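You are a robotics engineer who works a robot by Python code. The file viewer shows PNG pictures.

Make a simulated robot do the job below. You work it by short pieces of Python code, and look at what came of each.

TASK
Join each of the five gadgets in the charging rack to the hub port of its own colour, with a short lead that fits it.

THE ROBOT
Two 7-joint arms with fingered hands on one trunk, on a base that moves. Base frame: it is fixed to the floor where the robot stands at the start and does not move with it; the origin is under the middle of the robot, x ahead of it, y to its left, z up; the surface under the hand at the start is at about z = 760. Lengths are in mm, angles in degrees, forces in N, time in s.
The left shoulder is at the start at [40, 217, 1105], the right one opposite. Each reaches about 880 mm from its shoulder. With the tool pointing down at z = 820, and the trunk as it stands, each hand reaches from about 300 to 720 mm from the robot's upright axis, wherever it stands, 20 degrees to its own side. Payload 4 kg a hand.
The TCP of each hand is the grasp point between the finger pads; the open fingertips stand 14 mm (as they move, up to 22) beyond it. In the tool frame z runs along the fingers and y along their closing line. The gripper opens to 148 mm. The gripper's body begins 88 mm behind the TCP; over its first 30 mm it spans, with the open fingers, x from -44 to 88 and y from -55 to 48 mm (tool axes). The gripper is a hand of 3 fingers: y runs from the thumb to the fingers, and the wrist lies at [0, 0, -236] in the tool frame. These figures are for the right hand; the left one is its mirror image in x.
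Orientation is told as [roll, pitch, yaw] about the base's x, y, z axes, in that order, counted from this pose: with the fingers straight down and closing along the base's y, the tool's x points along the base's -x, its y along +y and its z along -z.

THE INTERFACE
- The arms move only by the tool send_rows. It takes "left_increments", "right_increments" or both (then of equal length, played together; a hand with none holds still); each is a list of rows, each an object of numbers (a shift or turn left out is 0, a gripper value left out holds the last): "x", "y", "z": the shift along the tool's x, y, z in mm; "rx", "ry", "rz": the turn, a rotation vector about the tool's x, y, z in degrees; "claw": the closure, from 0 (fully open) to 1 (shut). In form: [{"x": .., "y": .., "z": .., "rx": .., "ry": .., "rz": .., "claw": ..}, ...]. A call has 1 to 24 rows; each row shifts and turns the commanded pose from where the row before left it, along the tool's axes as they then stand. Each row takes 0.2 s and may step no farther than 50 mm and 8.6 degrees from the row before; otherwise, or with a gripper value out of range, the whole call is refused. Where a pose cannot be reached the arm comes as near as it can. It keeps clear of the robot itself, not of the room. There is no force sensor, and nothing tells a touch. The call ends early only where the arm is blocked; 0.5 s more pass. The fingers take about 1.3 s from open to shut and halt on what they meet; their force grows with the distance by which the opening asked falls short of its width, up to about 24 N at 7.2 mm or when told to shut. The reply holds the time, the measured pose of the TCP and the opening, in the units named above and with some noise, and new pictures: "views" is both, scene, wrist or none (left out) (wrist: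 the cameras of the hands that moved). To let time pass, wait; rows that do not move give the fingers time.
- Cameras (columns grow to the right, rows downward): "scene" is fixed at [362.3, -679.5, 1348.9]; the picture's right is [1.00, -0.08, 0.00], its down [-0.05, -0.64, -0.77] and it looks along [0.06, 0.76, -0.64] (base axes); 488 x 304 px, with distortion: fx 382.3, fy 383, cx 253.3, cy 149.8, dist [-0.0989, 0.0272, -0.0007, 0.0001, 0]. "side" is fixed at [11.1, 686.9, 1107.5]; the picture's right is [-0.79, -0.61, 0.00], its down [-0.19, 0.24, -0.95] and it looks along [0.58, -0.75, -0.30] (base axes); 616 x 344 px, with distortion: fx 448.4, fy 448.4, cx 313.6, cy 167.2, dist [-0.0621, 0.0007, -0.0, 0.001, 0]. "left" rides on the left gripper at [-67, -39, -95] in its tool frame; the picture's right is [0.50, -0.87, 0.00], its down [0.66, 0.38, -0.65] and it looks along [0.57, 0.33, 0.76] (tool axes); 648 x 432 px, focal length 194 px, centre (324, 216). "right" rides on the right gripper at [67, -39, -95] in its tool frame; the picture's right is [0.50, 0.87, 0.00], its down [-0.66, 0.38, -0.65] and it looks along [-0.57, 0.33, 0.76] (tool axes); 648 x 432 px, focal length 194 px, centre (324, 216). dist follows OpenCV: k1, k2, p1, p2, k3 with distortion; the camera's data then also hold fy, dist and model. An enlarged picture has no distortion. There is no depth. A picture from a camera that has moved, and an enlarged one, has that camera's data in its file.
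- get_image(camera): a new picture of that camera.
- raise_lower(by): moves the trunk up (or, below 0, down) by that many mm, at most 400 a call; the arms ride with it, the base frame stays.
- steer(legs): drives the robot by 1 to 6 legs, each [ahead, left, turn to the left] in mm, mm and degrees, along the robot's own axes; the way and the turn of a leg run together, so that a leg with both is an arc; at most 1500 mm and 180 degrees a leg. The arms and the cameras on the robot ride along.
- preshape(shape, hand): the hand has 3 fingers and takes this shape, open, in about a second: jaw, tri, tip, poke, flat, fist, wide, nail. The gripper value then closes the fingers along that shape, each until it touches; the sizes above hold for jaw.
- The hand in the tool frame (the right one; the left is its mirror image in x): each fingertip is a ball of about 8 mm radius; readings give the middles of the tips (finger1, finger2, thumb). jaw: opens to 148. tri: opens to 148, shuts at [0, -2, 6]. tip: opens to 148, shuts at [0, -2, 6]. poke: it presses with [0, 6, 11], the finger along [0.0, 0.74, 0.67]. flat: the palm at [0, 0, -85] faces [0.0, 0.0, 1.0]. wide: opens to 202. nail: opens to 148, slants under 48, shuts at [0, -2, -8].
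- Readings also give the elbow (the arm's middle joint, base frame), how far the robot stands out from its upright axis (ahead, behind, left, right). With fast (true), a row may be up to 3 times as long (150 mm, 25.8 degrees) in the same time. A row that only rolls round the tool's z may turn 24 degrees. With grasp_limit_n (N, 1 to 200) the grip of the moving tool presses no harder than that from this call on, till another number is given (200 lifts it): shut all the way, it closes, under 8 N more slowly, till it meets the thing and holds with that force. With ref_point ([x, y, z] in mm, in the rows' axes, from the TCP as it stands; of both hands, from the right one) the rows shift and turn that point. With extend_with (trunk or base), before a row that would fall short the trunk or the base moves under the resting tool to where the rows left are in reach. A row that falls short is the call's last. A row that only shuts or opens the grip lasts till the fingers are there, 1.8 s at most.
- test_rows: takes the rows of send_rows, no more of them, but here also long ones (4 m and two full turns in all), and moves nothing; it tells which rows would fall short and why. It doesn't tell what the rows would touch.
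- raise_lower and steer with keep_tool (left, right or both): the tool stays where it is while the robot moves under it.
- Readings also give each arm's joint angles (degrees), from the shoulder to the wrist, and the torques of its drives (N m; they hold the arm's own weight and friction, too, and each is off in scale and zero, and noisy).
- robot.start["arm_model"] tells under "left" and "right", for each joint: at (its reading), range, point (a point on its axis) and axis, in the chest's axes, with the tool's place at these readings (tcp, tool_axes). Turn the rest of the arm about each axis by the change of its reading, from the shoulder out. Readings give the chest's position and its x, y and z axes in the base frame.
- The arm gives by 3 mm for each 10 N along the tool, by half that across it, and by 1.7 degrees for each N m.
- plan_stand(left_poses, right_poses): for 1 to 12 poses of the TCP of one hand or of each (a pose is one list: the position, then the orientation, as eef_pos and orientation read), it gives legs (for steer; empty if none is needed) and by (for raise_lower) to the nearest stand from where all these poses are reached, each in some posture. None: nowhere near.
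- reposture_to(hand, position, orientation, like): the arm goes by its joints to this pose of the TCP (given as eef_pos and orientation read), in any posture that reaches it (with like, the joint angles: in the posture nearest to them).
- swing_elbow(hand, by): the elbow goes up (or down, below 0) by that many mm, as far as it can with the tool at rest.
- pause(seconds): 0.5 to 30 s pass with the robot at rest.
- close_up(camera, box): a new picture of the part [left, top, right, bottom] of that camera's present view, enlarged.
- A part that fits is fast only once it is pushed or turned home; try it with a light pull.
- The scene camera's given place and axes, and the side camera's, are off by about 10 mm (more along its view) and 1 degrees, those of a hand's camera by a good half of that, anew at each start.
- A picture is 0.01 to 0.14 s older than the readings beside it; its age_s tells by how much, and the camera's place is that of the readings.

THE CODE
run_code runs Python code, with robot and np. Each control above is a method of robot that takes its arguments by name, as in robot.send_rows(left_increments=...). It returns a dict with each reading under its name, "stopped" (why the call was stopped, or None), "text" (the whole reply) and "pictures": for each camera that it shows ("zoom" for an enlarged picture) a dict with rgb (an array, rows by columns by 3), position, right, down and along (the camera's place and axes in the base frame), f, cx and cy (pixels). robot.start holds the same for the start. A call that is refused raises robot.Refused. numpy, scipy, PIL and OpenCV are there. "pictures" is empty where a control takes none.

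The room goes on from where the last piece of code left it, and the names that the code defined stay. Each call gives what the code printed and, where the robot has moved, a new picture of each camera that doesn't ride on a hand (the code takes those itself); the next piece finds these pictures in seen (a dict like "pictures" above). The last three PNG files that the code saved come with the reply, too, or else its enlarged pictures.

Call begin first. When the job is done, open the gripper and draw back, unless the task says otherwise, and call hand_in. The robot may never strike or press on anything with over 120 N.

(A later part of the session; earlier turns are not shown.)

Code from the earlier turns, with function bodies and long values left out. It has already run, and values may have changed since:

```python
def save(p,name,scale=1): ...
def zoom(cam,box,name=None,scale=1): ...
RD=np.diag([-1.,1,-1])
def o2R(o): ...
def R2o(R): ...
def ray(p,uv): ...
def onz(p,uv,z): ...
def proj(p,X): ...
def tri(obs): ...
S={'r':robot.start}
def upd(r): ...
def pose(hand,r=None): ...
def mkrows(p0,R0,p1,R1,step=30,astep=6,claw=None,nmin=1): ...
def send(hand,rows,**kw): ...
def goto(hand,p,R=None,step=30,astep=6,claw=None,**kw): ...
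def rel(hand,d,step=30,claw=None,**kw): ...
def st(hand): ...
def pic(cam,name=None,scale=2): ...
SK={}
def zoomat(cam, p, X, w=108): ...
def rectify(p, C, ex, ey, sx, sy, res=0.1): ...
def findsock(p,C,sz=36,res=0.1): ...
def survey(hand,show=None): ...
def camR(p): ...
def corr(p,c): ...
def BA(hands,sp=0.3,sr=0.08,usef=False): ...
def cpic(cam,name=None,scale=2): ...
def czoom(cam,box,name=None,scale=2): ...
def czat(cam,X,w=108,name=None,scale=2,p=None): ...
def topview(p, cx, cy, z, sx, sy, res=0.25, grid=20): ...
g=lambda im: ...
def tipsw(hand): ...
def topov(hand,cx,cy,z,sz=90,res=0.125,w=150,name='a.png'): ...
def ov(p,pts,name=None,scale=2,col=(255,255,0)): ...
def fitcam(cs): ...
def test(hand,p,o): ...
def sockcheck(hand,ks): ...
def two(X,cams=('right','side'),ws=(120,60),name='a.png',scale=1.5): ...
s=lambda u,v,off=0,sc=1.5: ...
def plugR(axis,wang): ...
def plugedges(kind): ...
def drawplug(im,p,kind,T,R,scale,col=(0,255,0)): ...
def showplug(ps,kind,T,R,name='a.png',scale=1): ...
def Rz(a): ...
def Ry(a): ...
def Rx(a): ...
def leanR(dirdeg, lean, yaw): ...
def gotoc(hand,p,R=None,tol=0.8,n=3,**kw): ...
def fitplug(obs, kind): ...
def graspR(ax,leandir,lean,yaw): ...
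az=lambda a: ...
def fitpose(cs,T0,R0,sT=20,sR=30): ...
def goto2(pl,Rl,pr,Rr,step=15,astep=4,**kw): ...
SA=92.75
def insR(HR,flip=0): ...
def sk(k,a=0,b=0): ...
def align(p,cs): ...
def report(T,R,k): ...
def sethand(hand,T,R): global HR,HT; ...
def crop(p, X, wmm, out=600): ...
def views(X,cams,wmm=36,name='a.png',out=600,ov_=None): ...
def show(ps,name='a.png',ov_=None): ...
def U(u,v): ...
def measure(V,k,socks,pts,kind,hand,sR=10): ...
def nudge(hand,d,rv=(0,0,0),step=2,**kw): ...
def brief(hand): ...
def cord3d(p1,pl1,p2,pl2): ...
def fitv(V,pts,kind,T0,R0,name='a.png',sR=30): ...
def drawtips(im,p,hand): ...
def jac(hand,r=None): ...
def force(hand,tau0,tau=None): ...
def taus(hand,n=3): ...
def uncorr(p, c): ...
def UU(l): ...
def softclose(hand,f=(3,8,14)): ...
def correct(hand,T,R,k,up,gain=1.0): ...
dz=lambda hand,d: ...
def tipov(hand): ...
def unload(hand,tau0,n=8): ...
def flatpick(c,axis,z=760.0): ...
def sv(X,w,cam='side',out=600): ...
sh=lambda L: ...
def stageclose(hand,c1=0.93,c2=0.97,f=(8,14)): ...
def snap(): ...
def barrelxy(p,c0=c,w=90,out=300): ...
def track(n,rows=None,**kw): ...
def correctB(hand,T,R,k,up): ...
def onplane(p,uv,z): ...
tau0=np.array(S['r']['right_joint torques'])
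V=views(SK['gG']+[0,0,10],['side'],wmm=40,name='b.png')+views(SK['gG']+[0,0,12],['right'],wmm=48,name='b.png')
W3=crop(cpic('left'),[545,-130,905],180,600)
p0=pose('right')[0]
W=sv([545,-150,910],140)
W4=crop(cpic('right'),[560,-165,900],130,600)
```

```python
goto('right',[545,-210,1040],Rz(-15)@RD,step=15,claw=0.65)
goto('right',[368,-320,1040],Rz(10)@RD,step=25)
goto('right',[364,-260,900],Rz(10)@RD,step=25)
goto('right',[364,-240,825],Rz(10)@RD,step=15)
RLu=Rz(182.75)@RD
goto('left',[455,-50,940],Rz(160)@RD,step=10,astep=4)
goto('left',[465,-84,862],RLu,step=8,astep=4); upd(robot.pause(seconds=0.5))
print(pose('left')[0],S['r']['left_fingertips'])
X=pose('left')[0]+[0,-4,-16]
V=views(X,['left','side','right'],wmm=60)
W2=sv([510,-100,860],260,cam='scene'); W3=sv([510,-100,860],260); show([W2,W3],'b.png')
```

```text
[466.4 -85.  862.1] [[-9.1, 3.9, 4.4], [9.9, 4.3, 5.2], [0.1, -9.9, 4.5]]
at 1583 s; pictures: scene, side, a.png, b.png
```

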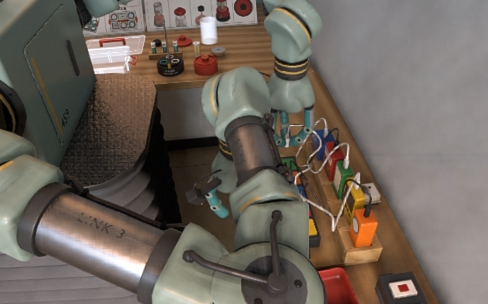

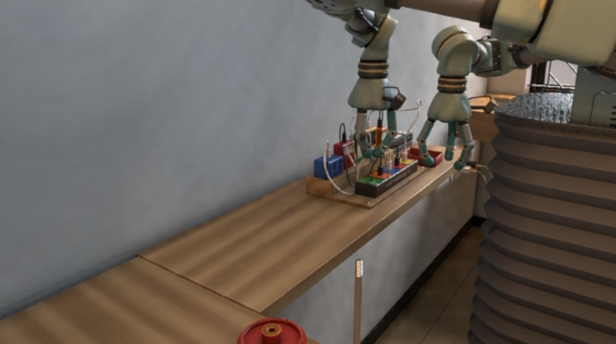

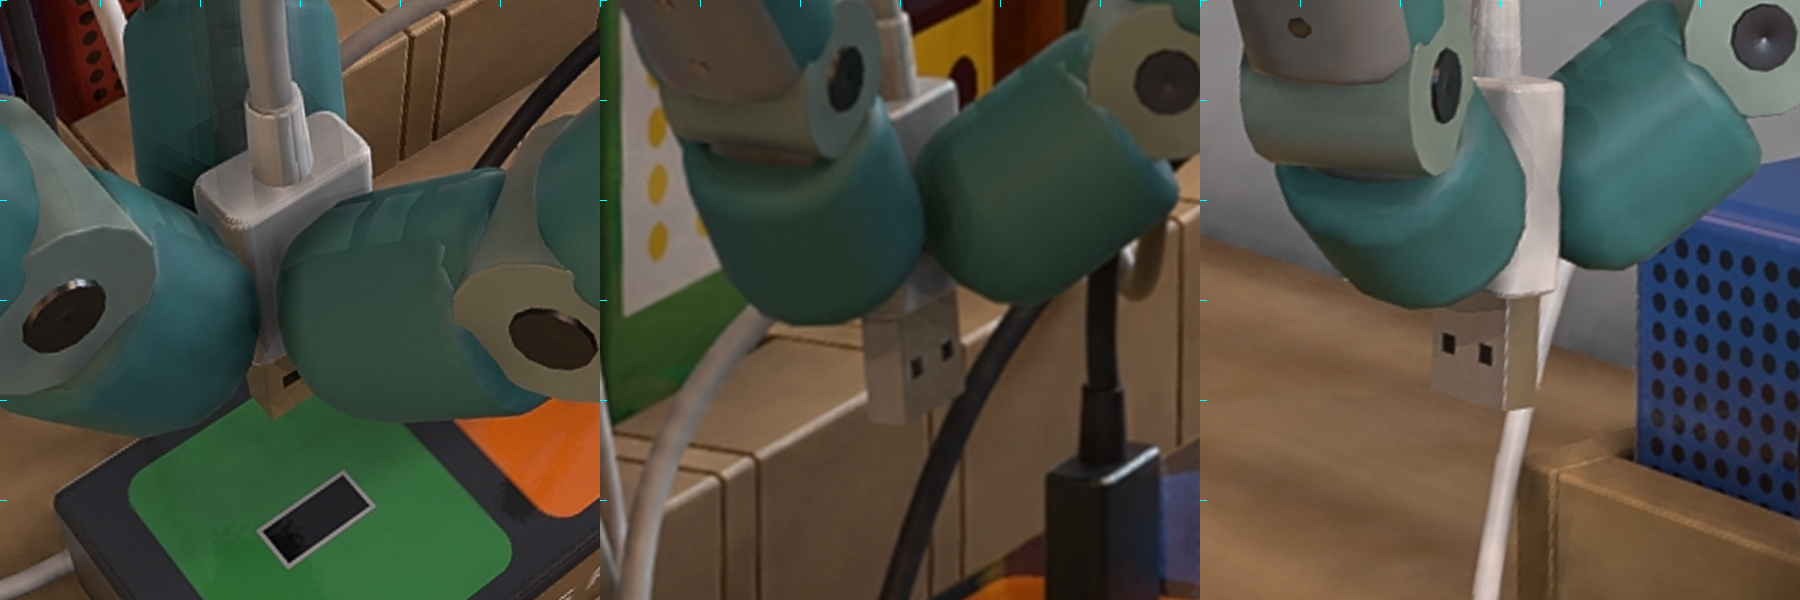

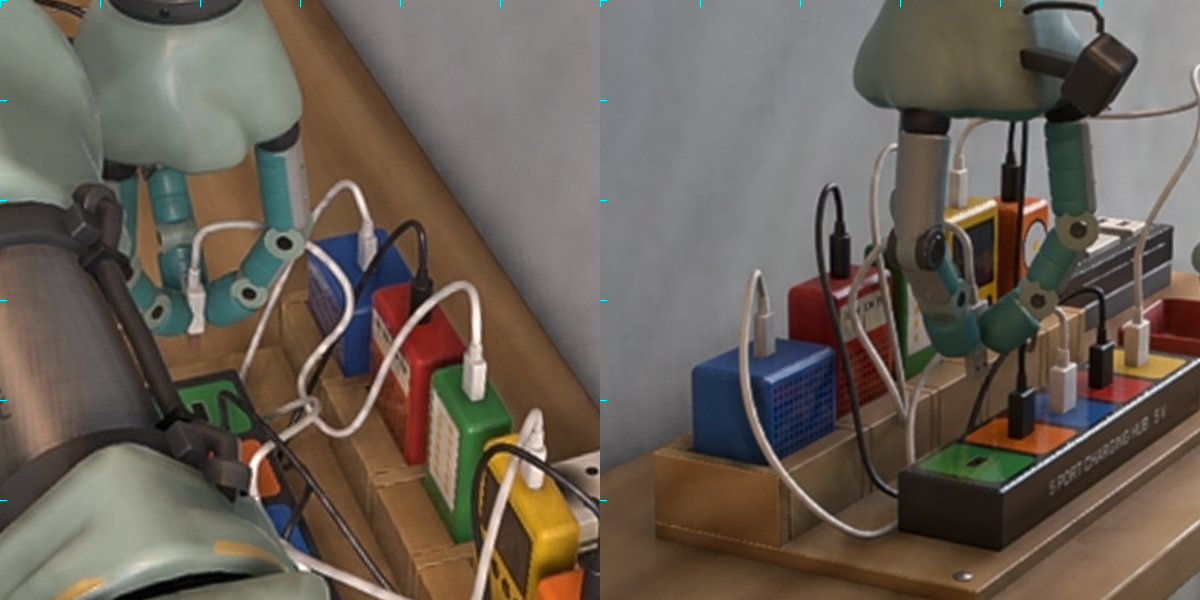

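```python
T,Rr=fitv(V,[(1503,410,(-6,-2.25,0)),(1536,406,(-6,2.25,0)),(1432,386,(6,-2.25,0)),(1506,297,(-6,-2.25,-11.6)),(906,426,(6,-2.25,0)),(868,421,(6,2.25,0)),(963,394,(-6,-2.25,0)),(272,420,(6,-2.25,0)),(272,99,(0,0,-39.5)),(891,17,(0,0,-39.5)),(281,165,(0,0,-32))],'A',X-[0,0,10],plugR([0,0,-1],SA),name='b.png')
sethand('left',T,Rr); report(T,Rr,'hG')
correct('left',T,Rr,'hG',11); upd(robot.pause(seconds=0.5))
print(pose('left')[0],S['r']['left_orientation'])
V=views(SK['hG']+[0,0,18],['left','side','right'],wmm=56)
```

```text
res mm [-0.12  0.37  0.01  0.16 -0.69  0.49 -0.13  0.13 -0.08 -0.45 -0.26 -0.32 -0.23 -0.78 -0.   -0.34  0.34  0.21 -0.47  0.46  0.16 -0.06]
tip [464.43 -88.26 835.94] axis [-0.06 -0.04 -1.  ] width az 92.5
in hand [-2.16  3.26 26.15] axis [-0.06  0.04  1.  ] width az -90.0
tip off: along(y) 2.51 across(x) -0.94 up 39.68 | axis lean y -1.9 x -3.4 | twist -0.2
move [  1.06  -2.46 -28.68] turn [ 2.05 -3.32  0.27]
[466.2 -87.  832.5] [-1.7, 3.3, -177.1]
at 1586 s; pictures: scene, side, b.png, a.png
```

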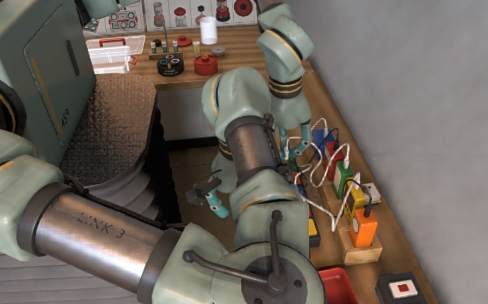

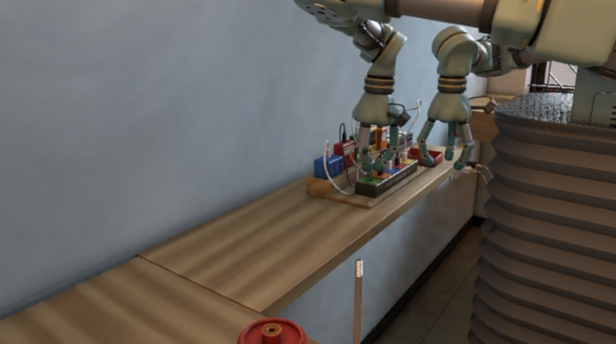

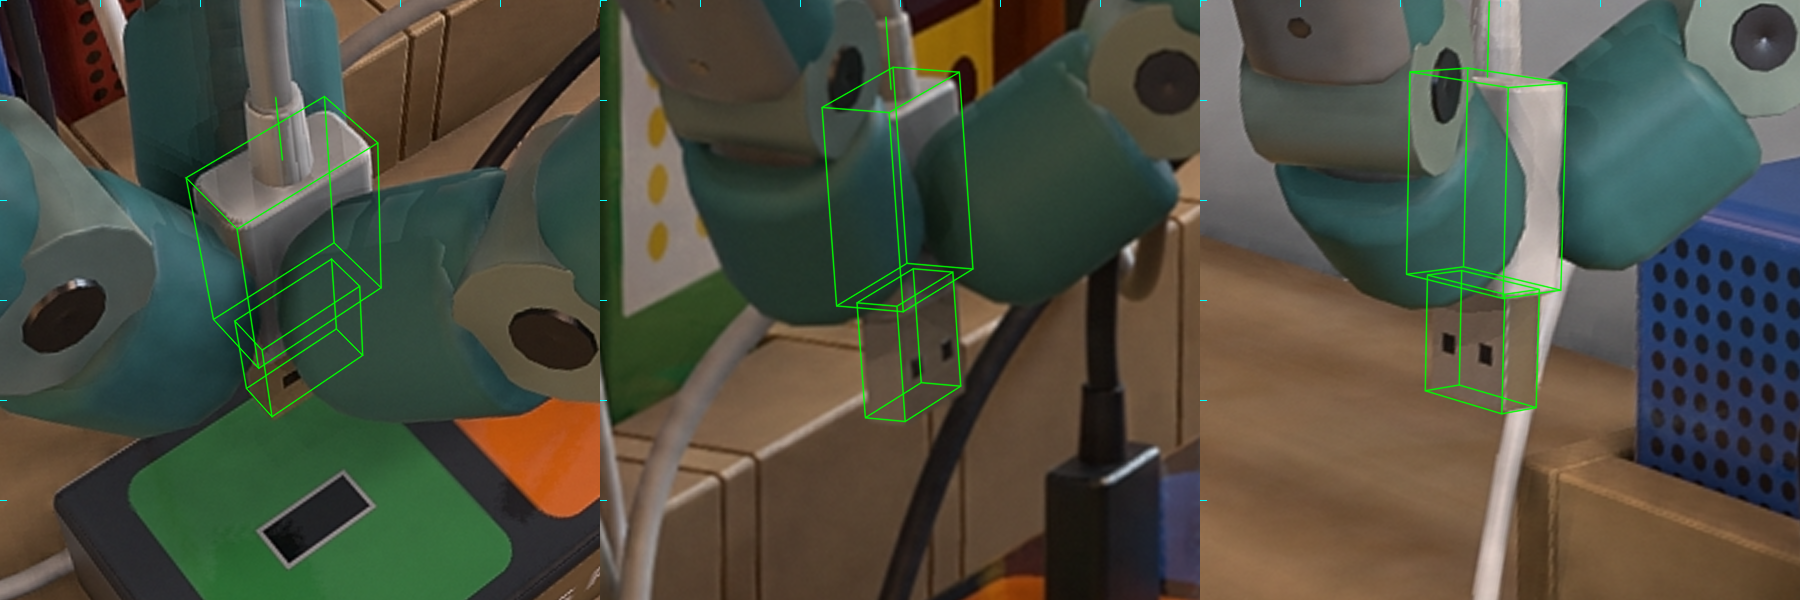

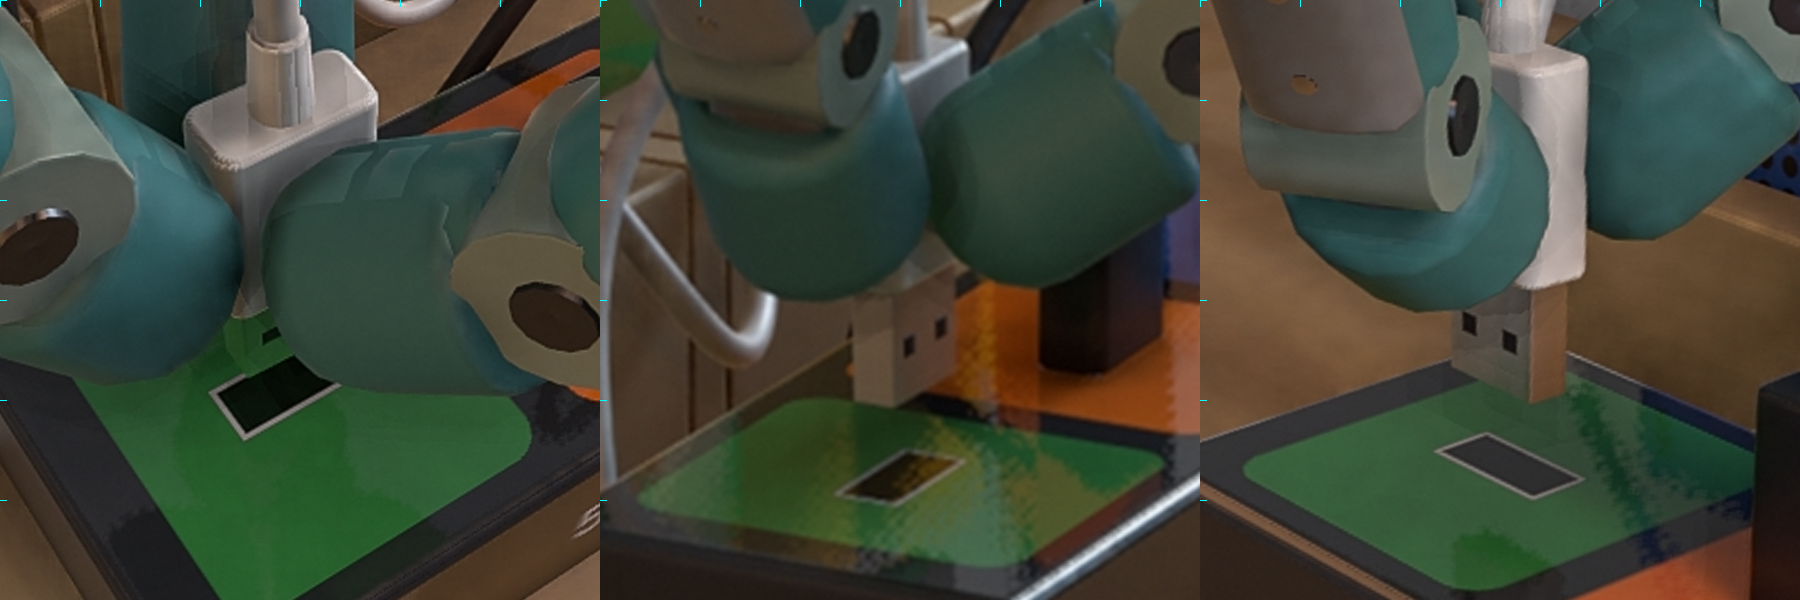

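```python
send('left',[dz('left',[0.2,0.1,-3.2]),dz('left',[0.15,0.1,-3.2]),{}]); upd(robot.pause(seconds=0.5))
V=views(SK['hG']+[0,0,8],['left','side','right'],wmm=40)
```

```text
at 1588 s; pictures: scene, side, a.png
```

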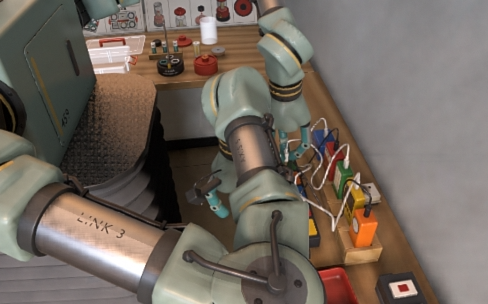

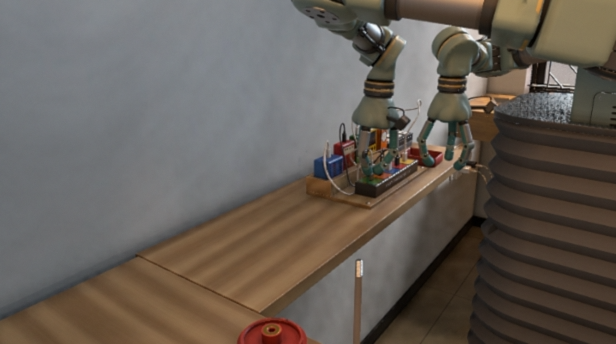

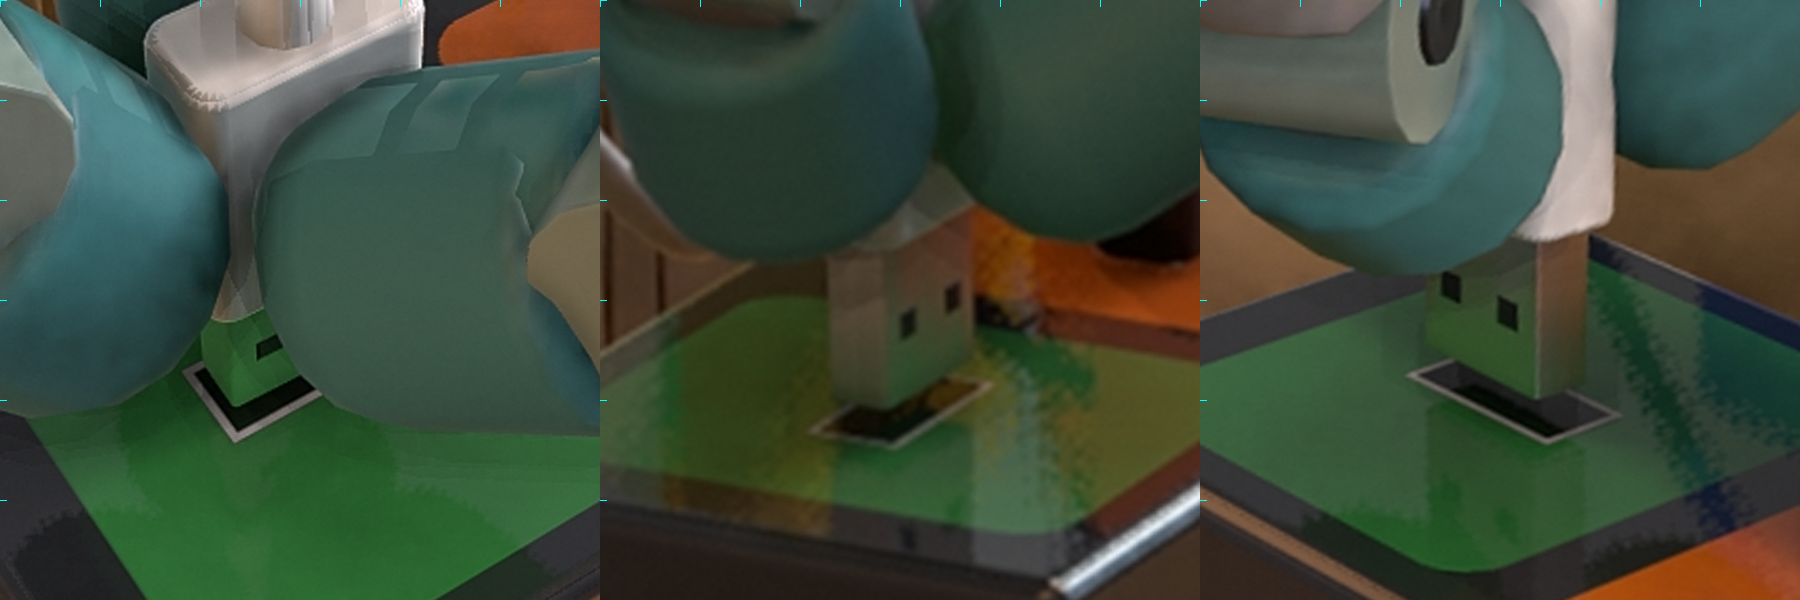

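```python
tau0=np.array(S['r']['left_joint torques'])
for i,d in enumerate([[0.36,-0.3,-1.5],[0,0,-1.6],[0,0,-1.6],[0,0,-1.6],[0,0,-1.6]]):
    send('left',[dz('left',d),{}]); F=force('left',tau0); print(pose('left')[0],F)
    if F[2]<-7: break
V=views(SK['hG']+[0,0,8],['left','side','right'],wmm=40)
```

```text
[465.9 -86.7 825.7] [ 0.21  0.24 -0.35]
[465.9 -87.1 823.4] [ 0.2  -0.35 -1.59]
[465.9 -87.4 823.2] [ 0.58  0.17 -4.12]
[465.6 -86.9 823.2] [ 0.56 -0.21 -5.39]
[465.7 -87.  822.8] [ 1.18  0.26 -7.65]
at 1591 s; pictures: scene, side, a.png
```

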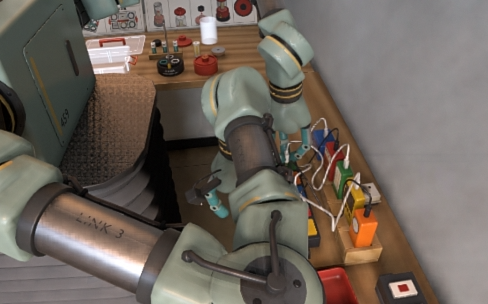

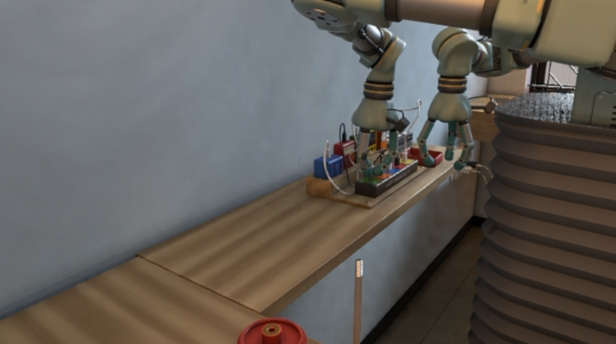

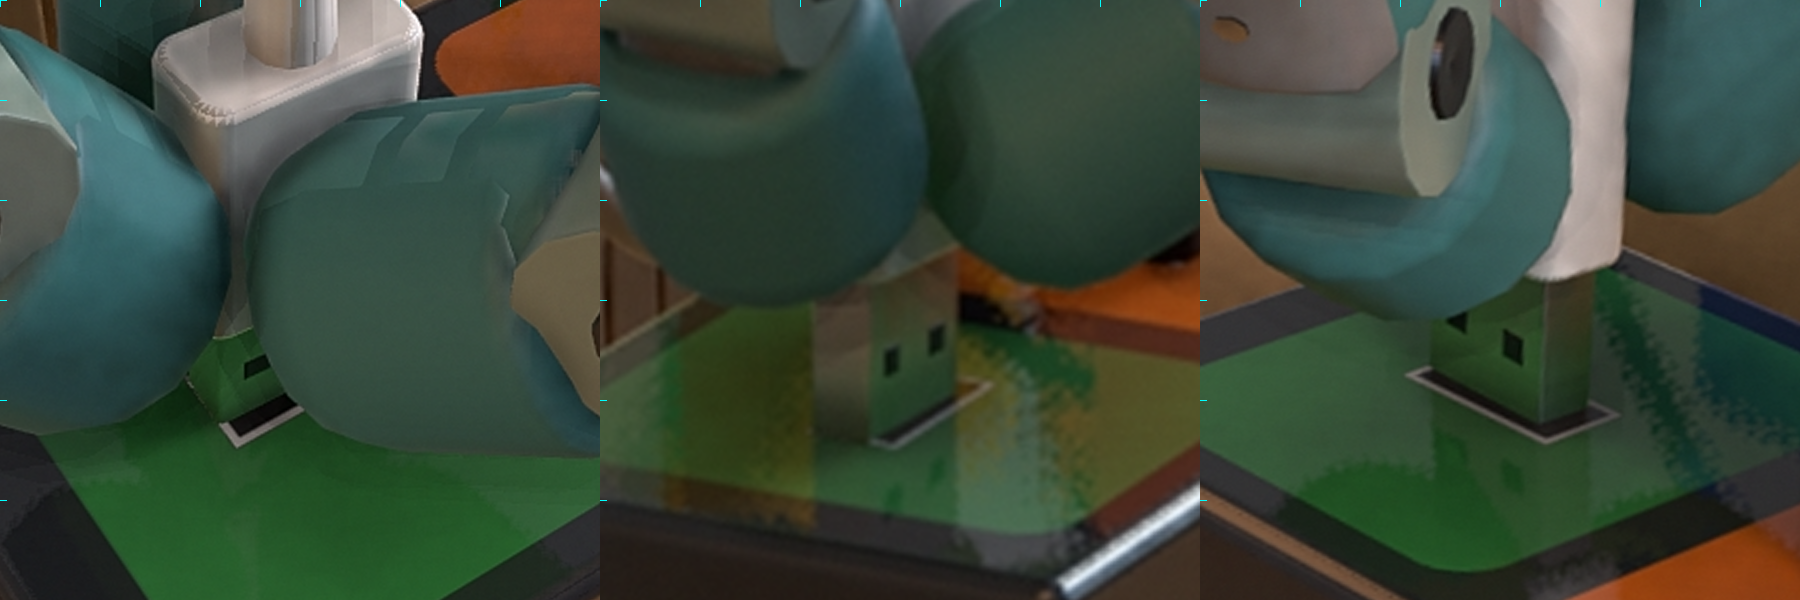

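```python
for k in range(3):
    send('left',[dz('left',[0,0,2.0]),{}]); print(pose('left')[0],force('left',tau0))
send('left',[dz('left',[-0.5,-0.7,0]),{}]); upd(robot.pause(seconds=0.5))
V=views(SK['hG']+[0,0,8],['left','side','right'],wmm=40)
```

```text
[465.2 -87.2 822.7] [-0.37  0.01 -4.67]
[465.4 -87.2 823.3] [ 0.19 -0.34 -0.83]
[466.2 -88.  825.6] [-0.24  0.46  0.94]
at 1594 s; pictures: scene, side, a.png
```

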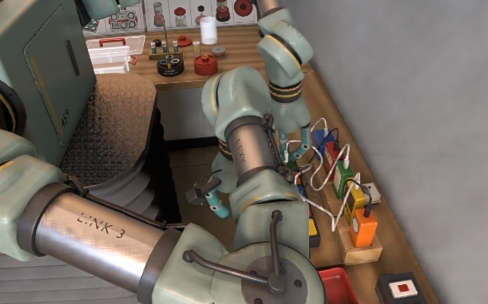

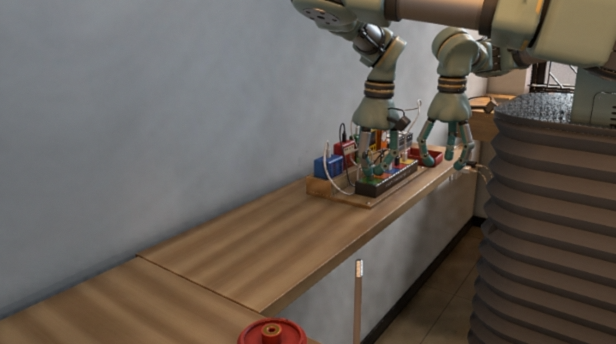

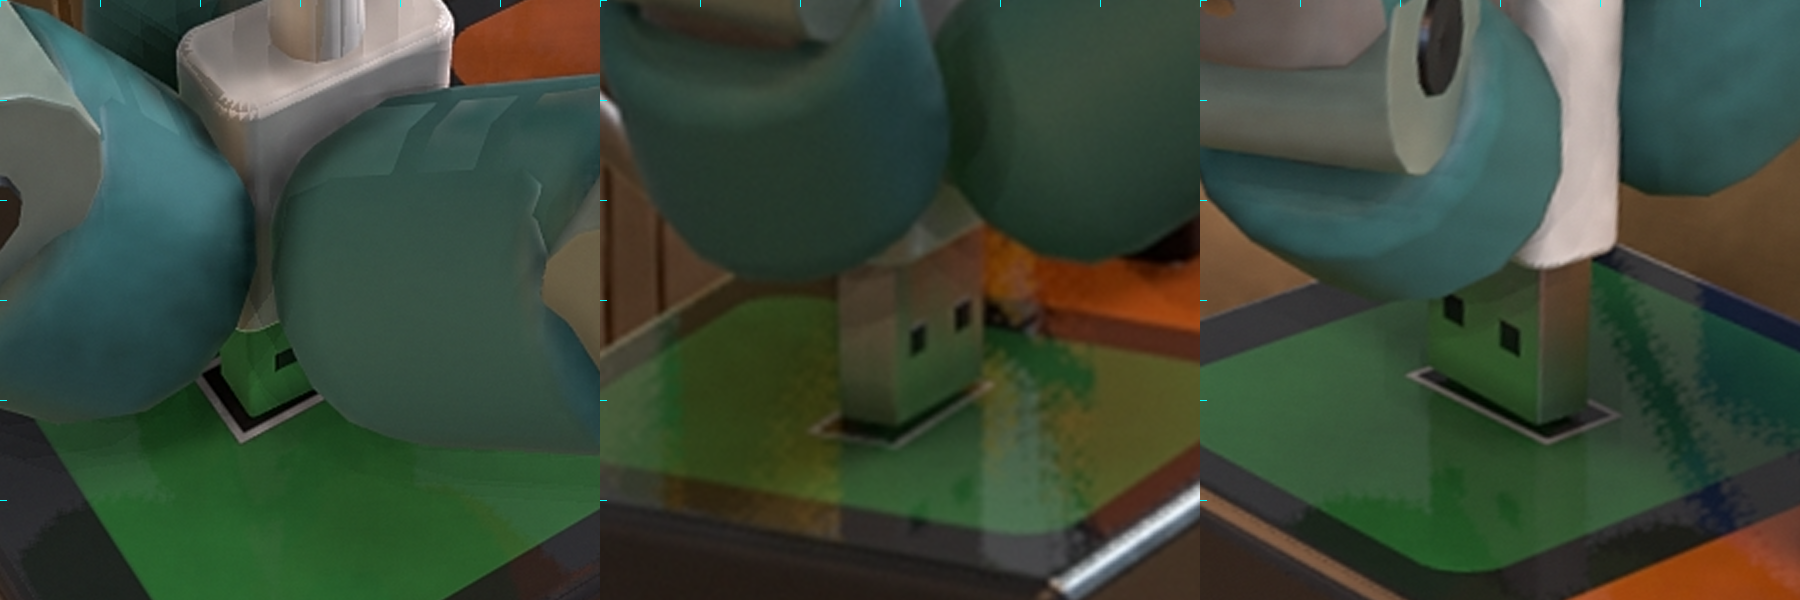

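```python
send('left',[dz('left',[0.2,0,-1.5]),{}]); print(pose('left')[0],force('left',tau0))
V=views(SK['hG']+[0,0,8],['side','right'],wmm=40,name='b.png')
send('left',[dz('left',[0,0,-1.2]),{}]); print(pose('left')[0],force('left',tau0))
V=views(SK['hG']+[0,0,8],['left','side','right'],wmm=40)
```

```text
[466.  -88.7 822.1] [ 0.67 -0.23 -1.78]
[465.9 -87.8 822.2] [ 0.69  0.43 -0.78]
at 1595 s; pictures: scene, side, b.png, a.png
```

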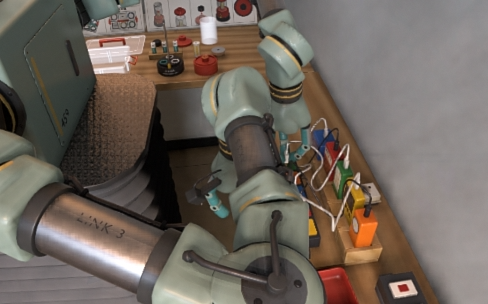

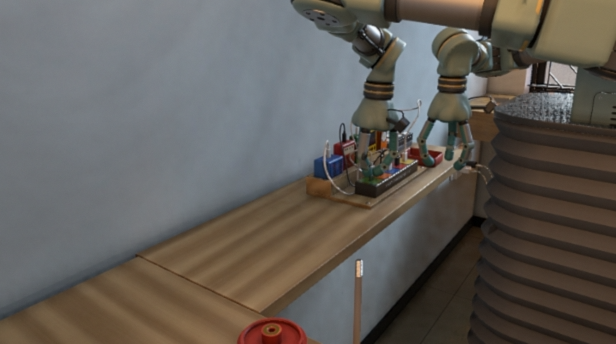

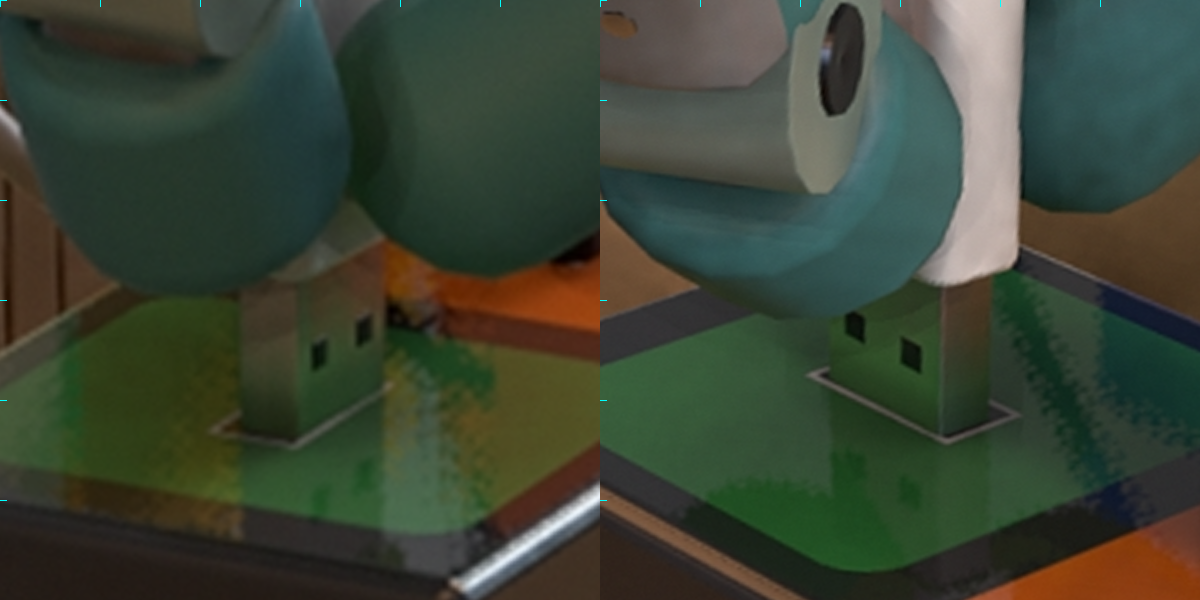

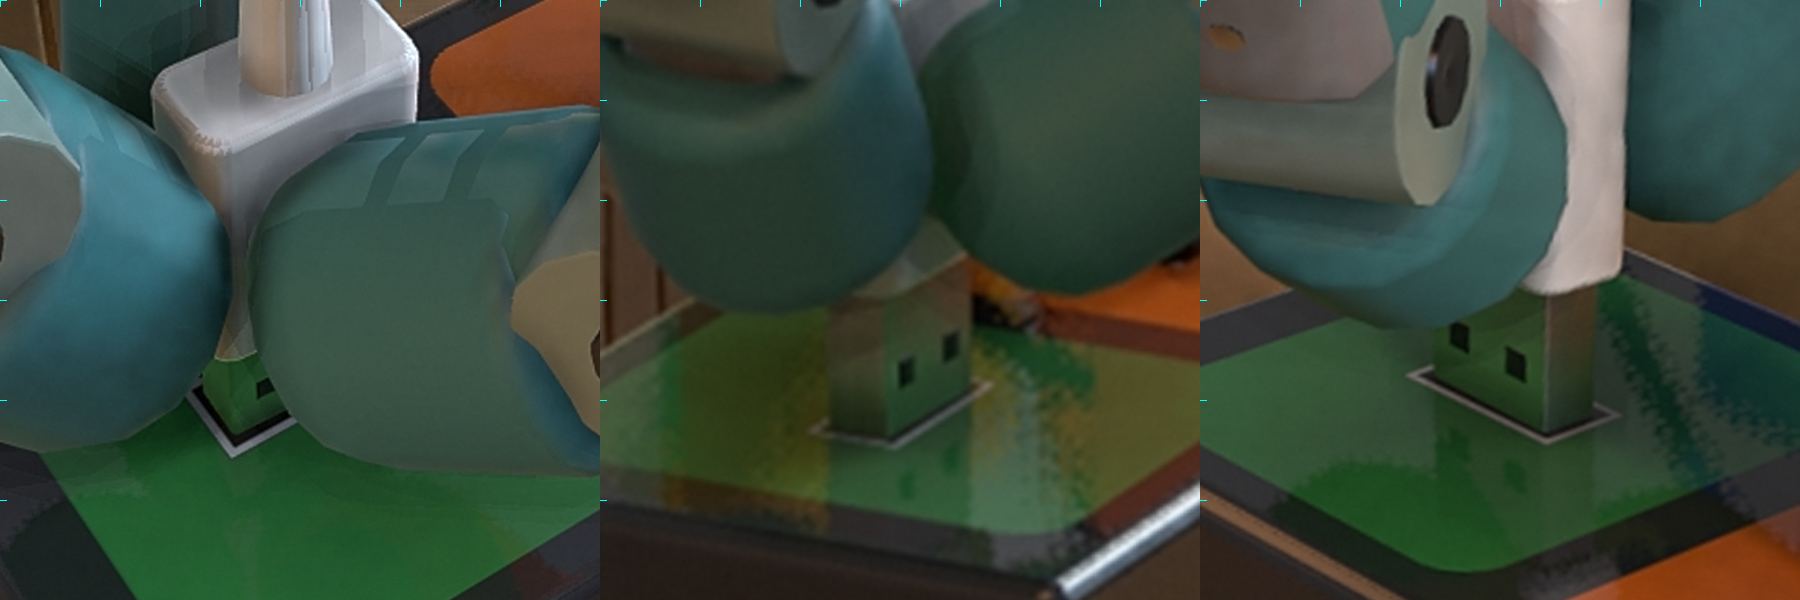

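```python
for i in range(3):
    send('left',[dz('left',[0,0,-1.6]),{}]); F=force('left',tau0); print(pose('left')[0],F)
send('left',[{},{}],grasp_limit_n=16)
for i in range(3):
    send('left',[dz('left',[0,0,-1.6]),{}]); F=force('left',tau0); print(pose('left')[0],F)
    if F[2]<-12: break
print(S['r']['left_fingertips'])
V=views(SK['hG']+[0,0,8],['left','side','right'],wmm=40)
```

```text
[466.8 -88.1 821.2] [ 0.64 -0.33 -3.23]
[466.  -88.4 821.3] [ 0.89 -0.6  -4.01]
[466.2 -87.9 820.6] [ 0.77 -0.53 -5.26]
[466.6 -86.1 817.1] [ 1.17 -1.29 -5.46]
[464.9 -88.1 816.9] [ 1.   -1.19 -6.81]
[466.3 -87.2 815.7] [ 2.79 -0.21 -9.94]
[[-8.8, 3.2, 4.4], [7.6, 3.7, 5.0], [0.0, -8.9, 4.0]]
at 1599 s; pictures: scene, side, a.png
```

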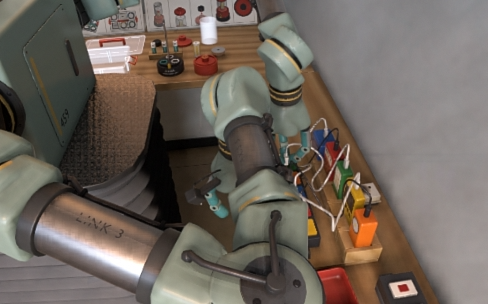

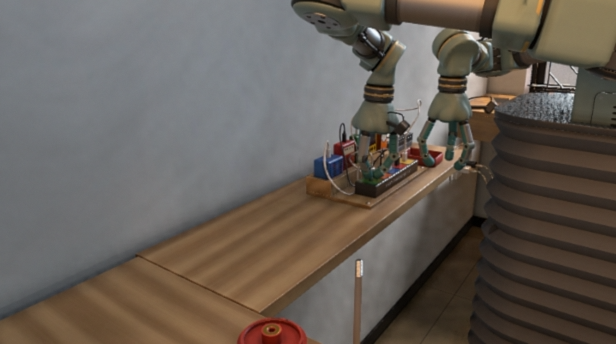

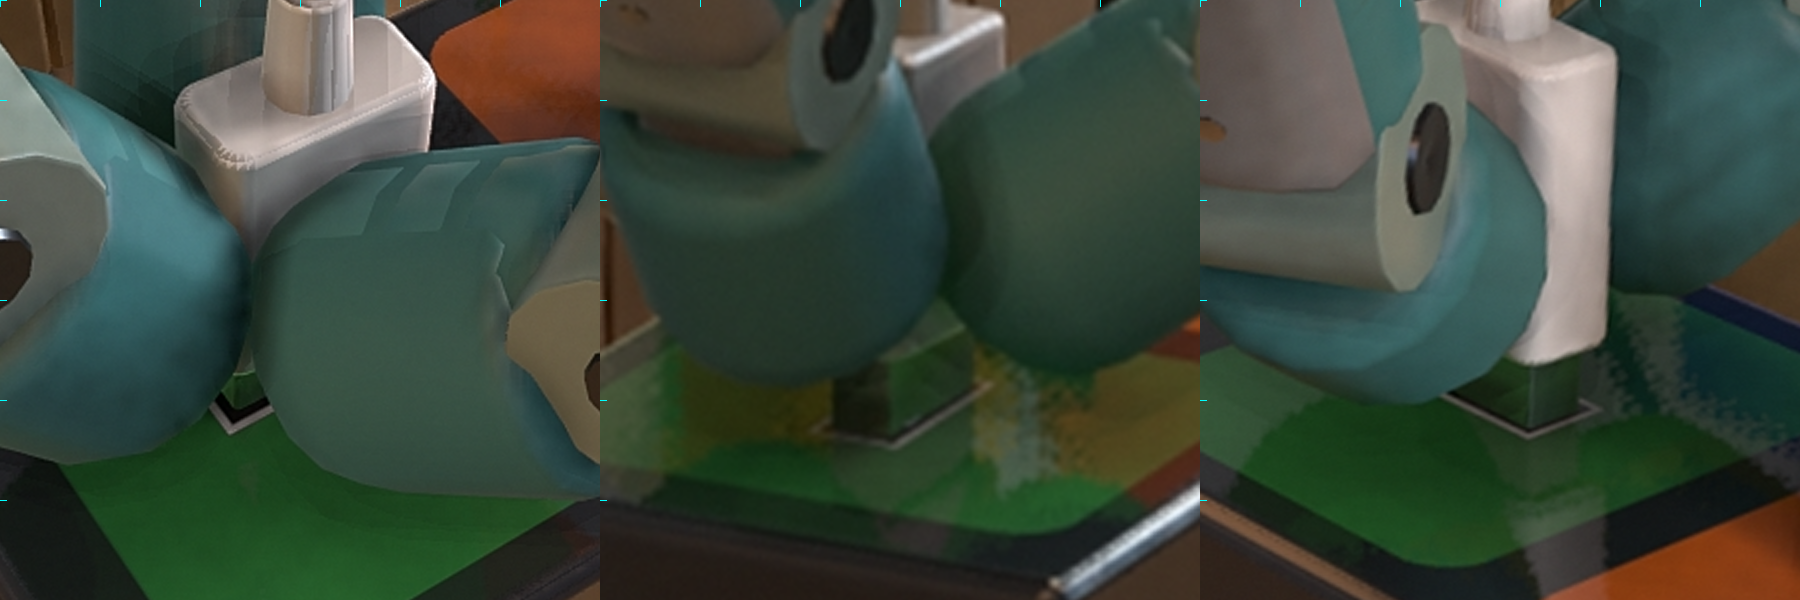

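```python
unload('left',tau0)
send('left',[{'claw':0.88},{}],grasp_limit_n=5)
pL=SK['hG']+5.0*az(SA)+[0,0,25.3]
gotoc('left',pL,RLu,step=3,astep=2); print(pose('left')[0],pL)
send('left',[{'claw':0.97}],grasp_limit_n=4)
send('left',[{},{}],grasp_limit_n=12); send('left',[{},{}],grasp_limit_n=22)
print(S['r']['left_fingertips'],pose('left')[0])
tau1=np.array(S['r']['left_joint torques']); print(force('left',tau0))
V=views(SK['hG']+[0,0,8],['left','side','right'],wmm=40,name='b.png')
for i in range(12):
    send('left',[dz('left',[0,0,-1.6]),{}]); F=force('left',tau1); print(pose('left')[0],F)
    if F[2]<-18.5: break
print(S['r']['left_fingertips'])
V=views(SK['hG']+[0,0,8],['left','side','right'],wmm=40)
```

```text
unloaded [466.2 -87.1 816. ] [ 0.32 -0.47 -1.83]
[464.7 -85.6 822. ] [465.25 -85.73 821.55]
[[-9.6, 4.0, 6.1], [9.6, 5.6, 6.8], [0.0, -9.4, 5.6]] [467.1 -86.  823.8]
[-0.21 -0.38 -1.98]
[464.9 -85.9 823. ] [ 0.6  -0.4  -2.41]
[464.5 -85.8 821.6] [ 0.27 -0.28 -2.18]
[464.8 -86.  820. ] [ 0.72 -0.62 -2.89]
[465.  -85.2 818.7] [ 0.88 -0.34 -2.09]
[466.2 -85.2 817.5] [ 0.83 -0.67 -2.58]
[465.9 -85.7 815.3] [ 1.11 -0.52 -2.72]
[466.  -85.2 812.7] [ 0.06 -0.54 -2.27]
[465.  -85.9 811.6] [-0.31 -0.95 -1.99]
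[465.  -86.1 811.4] [-0.52 -0.76 -4.87]
[465.  -86.3 811.2] [ 0.12 -1.46 -8.35]
[465.2 -86.4 811.1] [  2.12  -1.88 -11.08]
[465.7 -86.  810.7] [  2.82  -2.41 -13.86]
[[-10.8, 3.9, 6.1], [9.9, 3.7, 6.4], [-0.1, -8.7, 6.6]]
at 1611 s; pictures: scene, side, b.png, a.png
```

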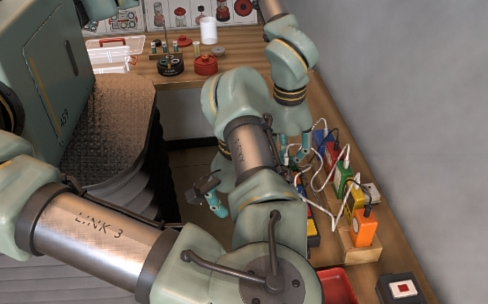

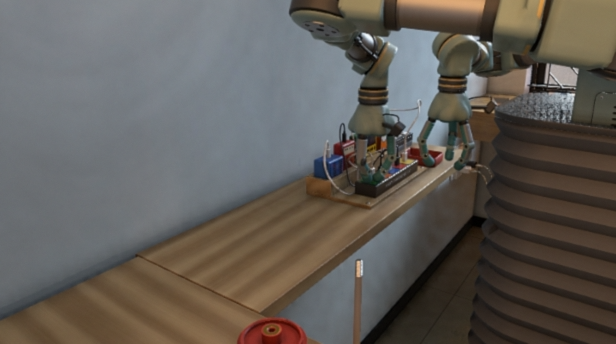

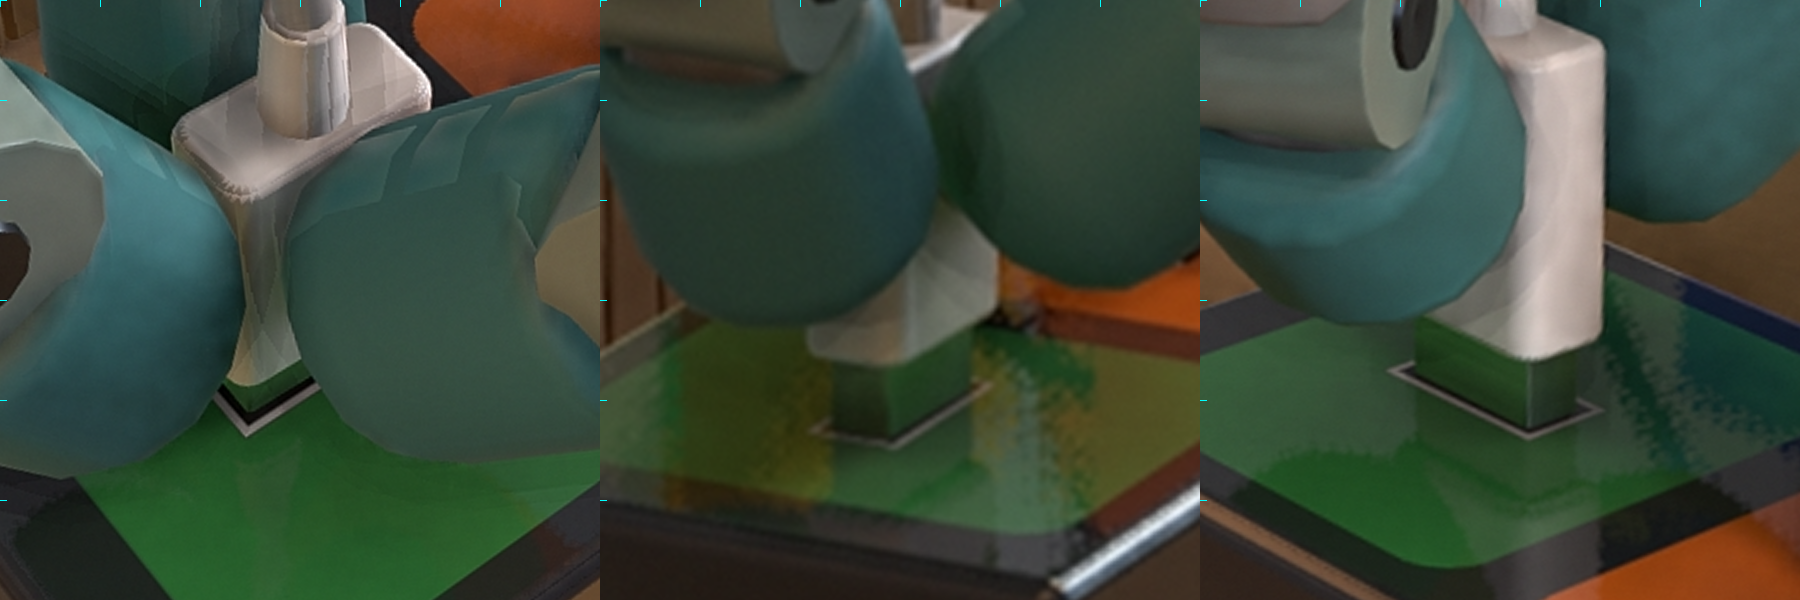

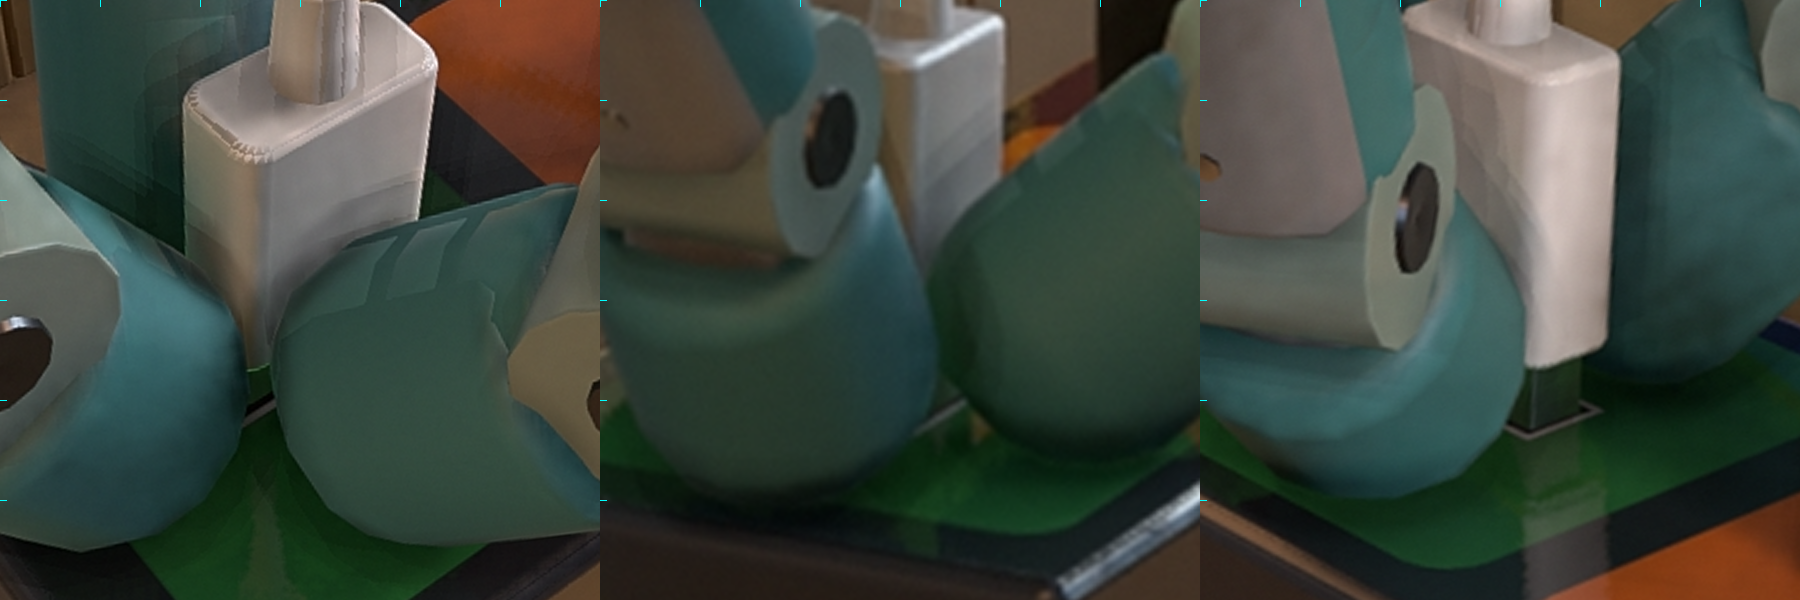

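```python
unload('left',tau1)
send('left',[{'claw':0.87},{}],grasp_limit_n=5)
pL=SK['hG']+4.5*az(SA)+[0,0,24.5]
gotoc('left',pL,RLu,step=3,astep=2); print(pose('left')[0],pL)
send('left',[{'claw':1.0}],grasp_limit_n=4); print(S['r']['left_gripper_width'],S['r']['left_fingertips'])
send('left',[{},{}],grasp_limit_n=12); print(S['r']['left_gripper_width'],S['r']['left_fingertips'])
send('left',[{},{}],grasp_limit_n=21); print(S['r']['left_gripper_width'],S['r']['left_fingertips'],pose('left')[0])
tau2=np.array(S['r']['left_joint torques']); print(force('left',tau0))
for i in range(3):
    send('left',[dz('left',[0,0,-1.6]),{}]); F=force('left',tau2); print(pose('left')[0],F)
V=views(SK['hG']+[0,0,8],['left','side','right'],wmm=40)
```

```text
unloaded [465.7 -86.  810.8] [ 0.07 -0.9  -2.64]
[465.3 -86.9 821.9] [465.28 -86.23 820.75]
1.6 [[-9.0, 5.1, 6.3], [10.1, 6.3, 5.9], [0.2, -9.5, 5.7]]
1.5 [[-8.3, 3.8, 6.1], [8.7, 4.8, 5.8], [-0.1, -8.3, 5.6]]
1.4 [[-7.9, 4.3, 5.7], [8.7, 4.8, 5.8], [-0.5, -6.9, 4.7]] [465.1 -86.6 821.6]
[-0.18 -1.04  0.76]
[465.2 -86.6 821.5] [ 0.27  0.   -1.09]
[465.1 -85.7 820.2] [ 0.7  -0.09 -5.38]
[465.3 -85.9 820. ] [ 0.55 -1.7  -8.37]
at 1621 s; pictures: scene, side, a.png
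```

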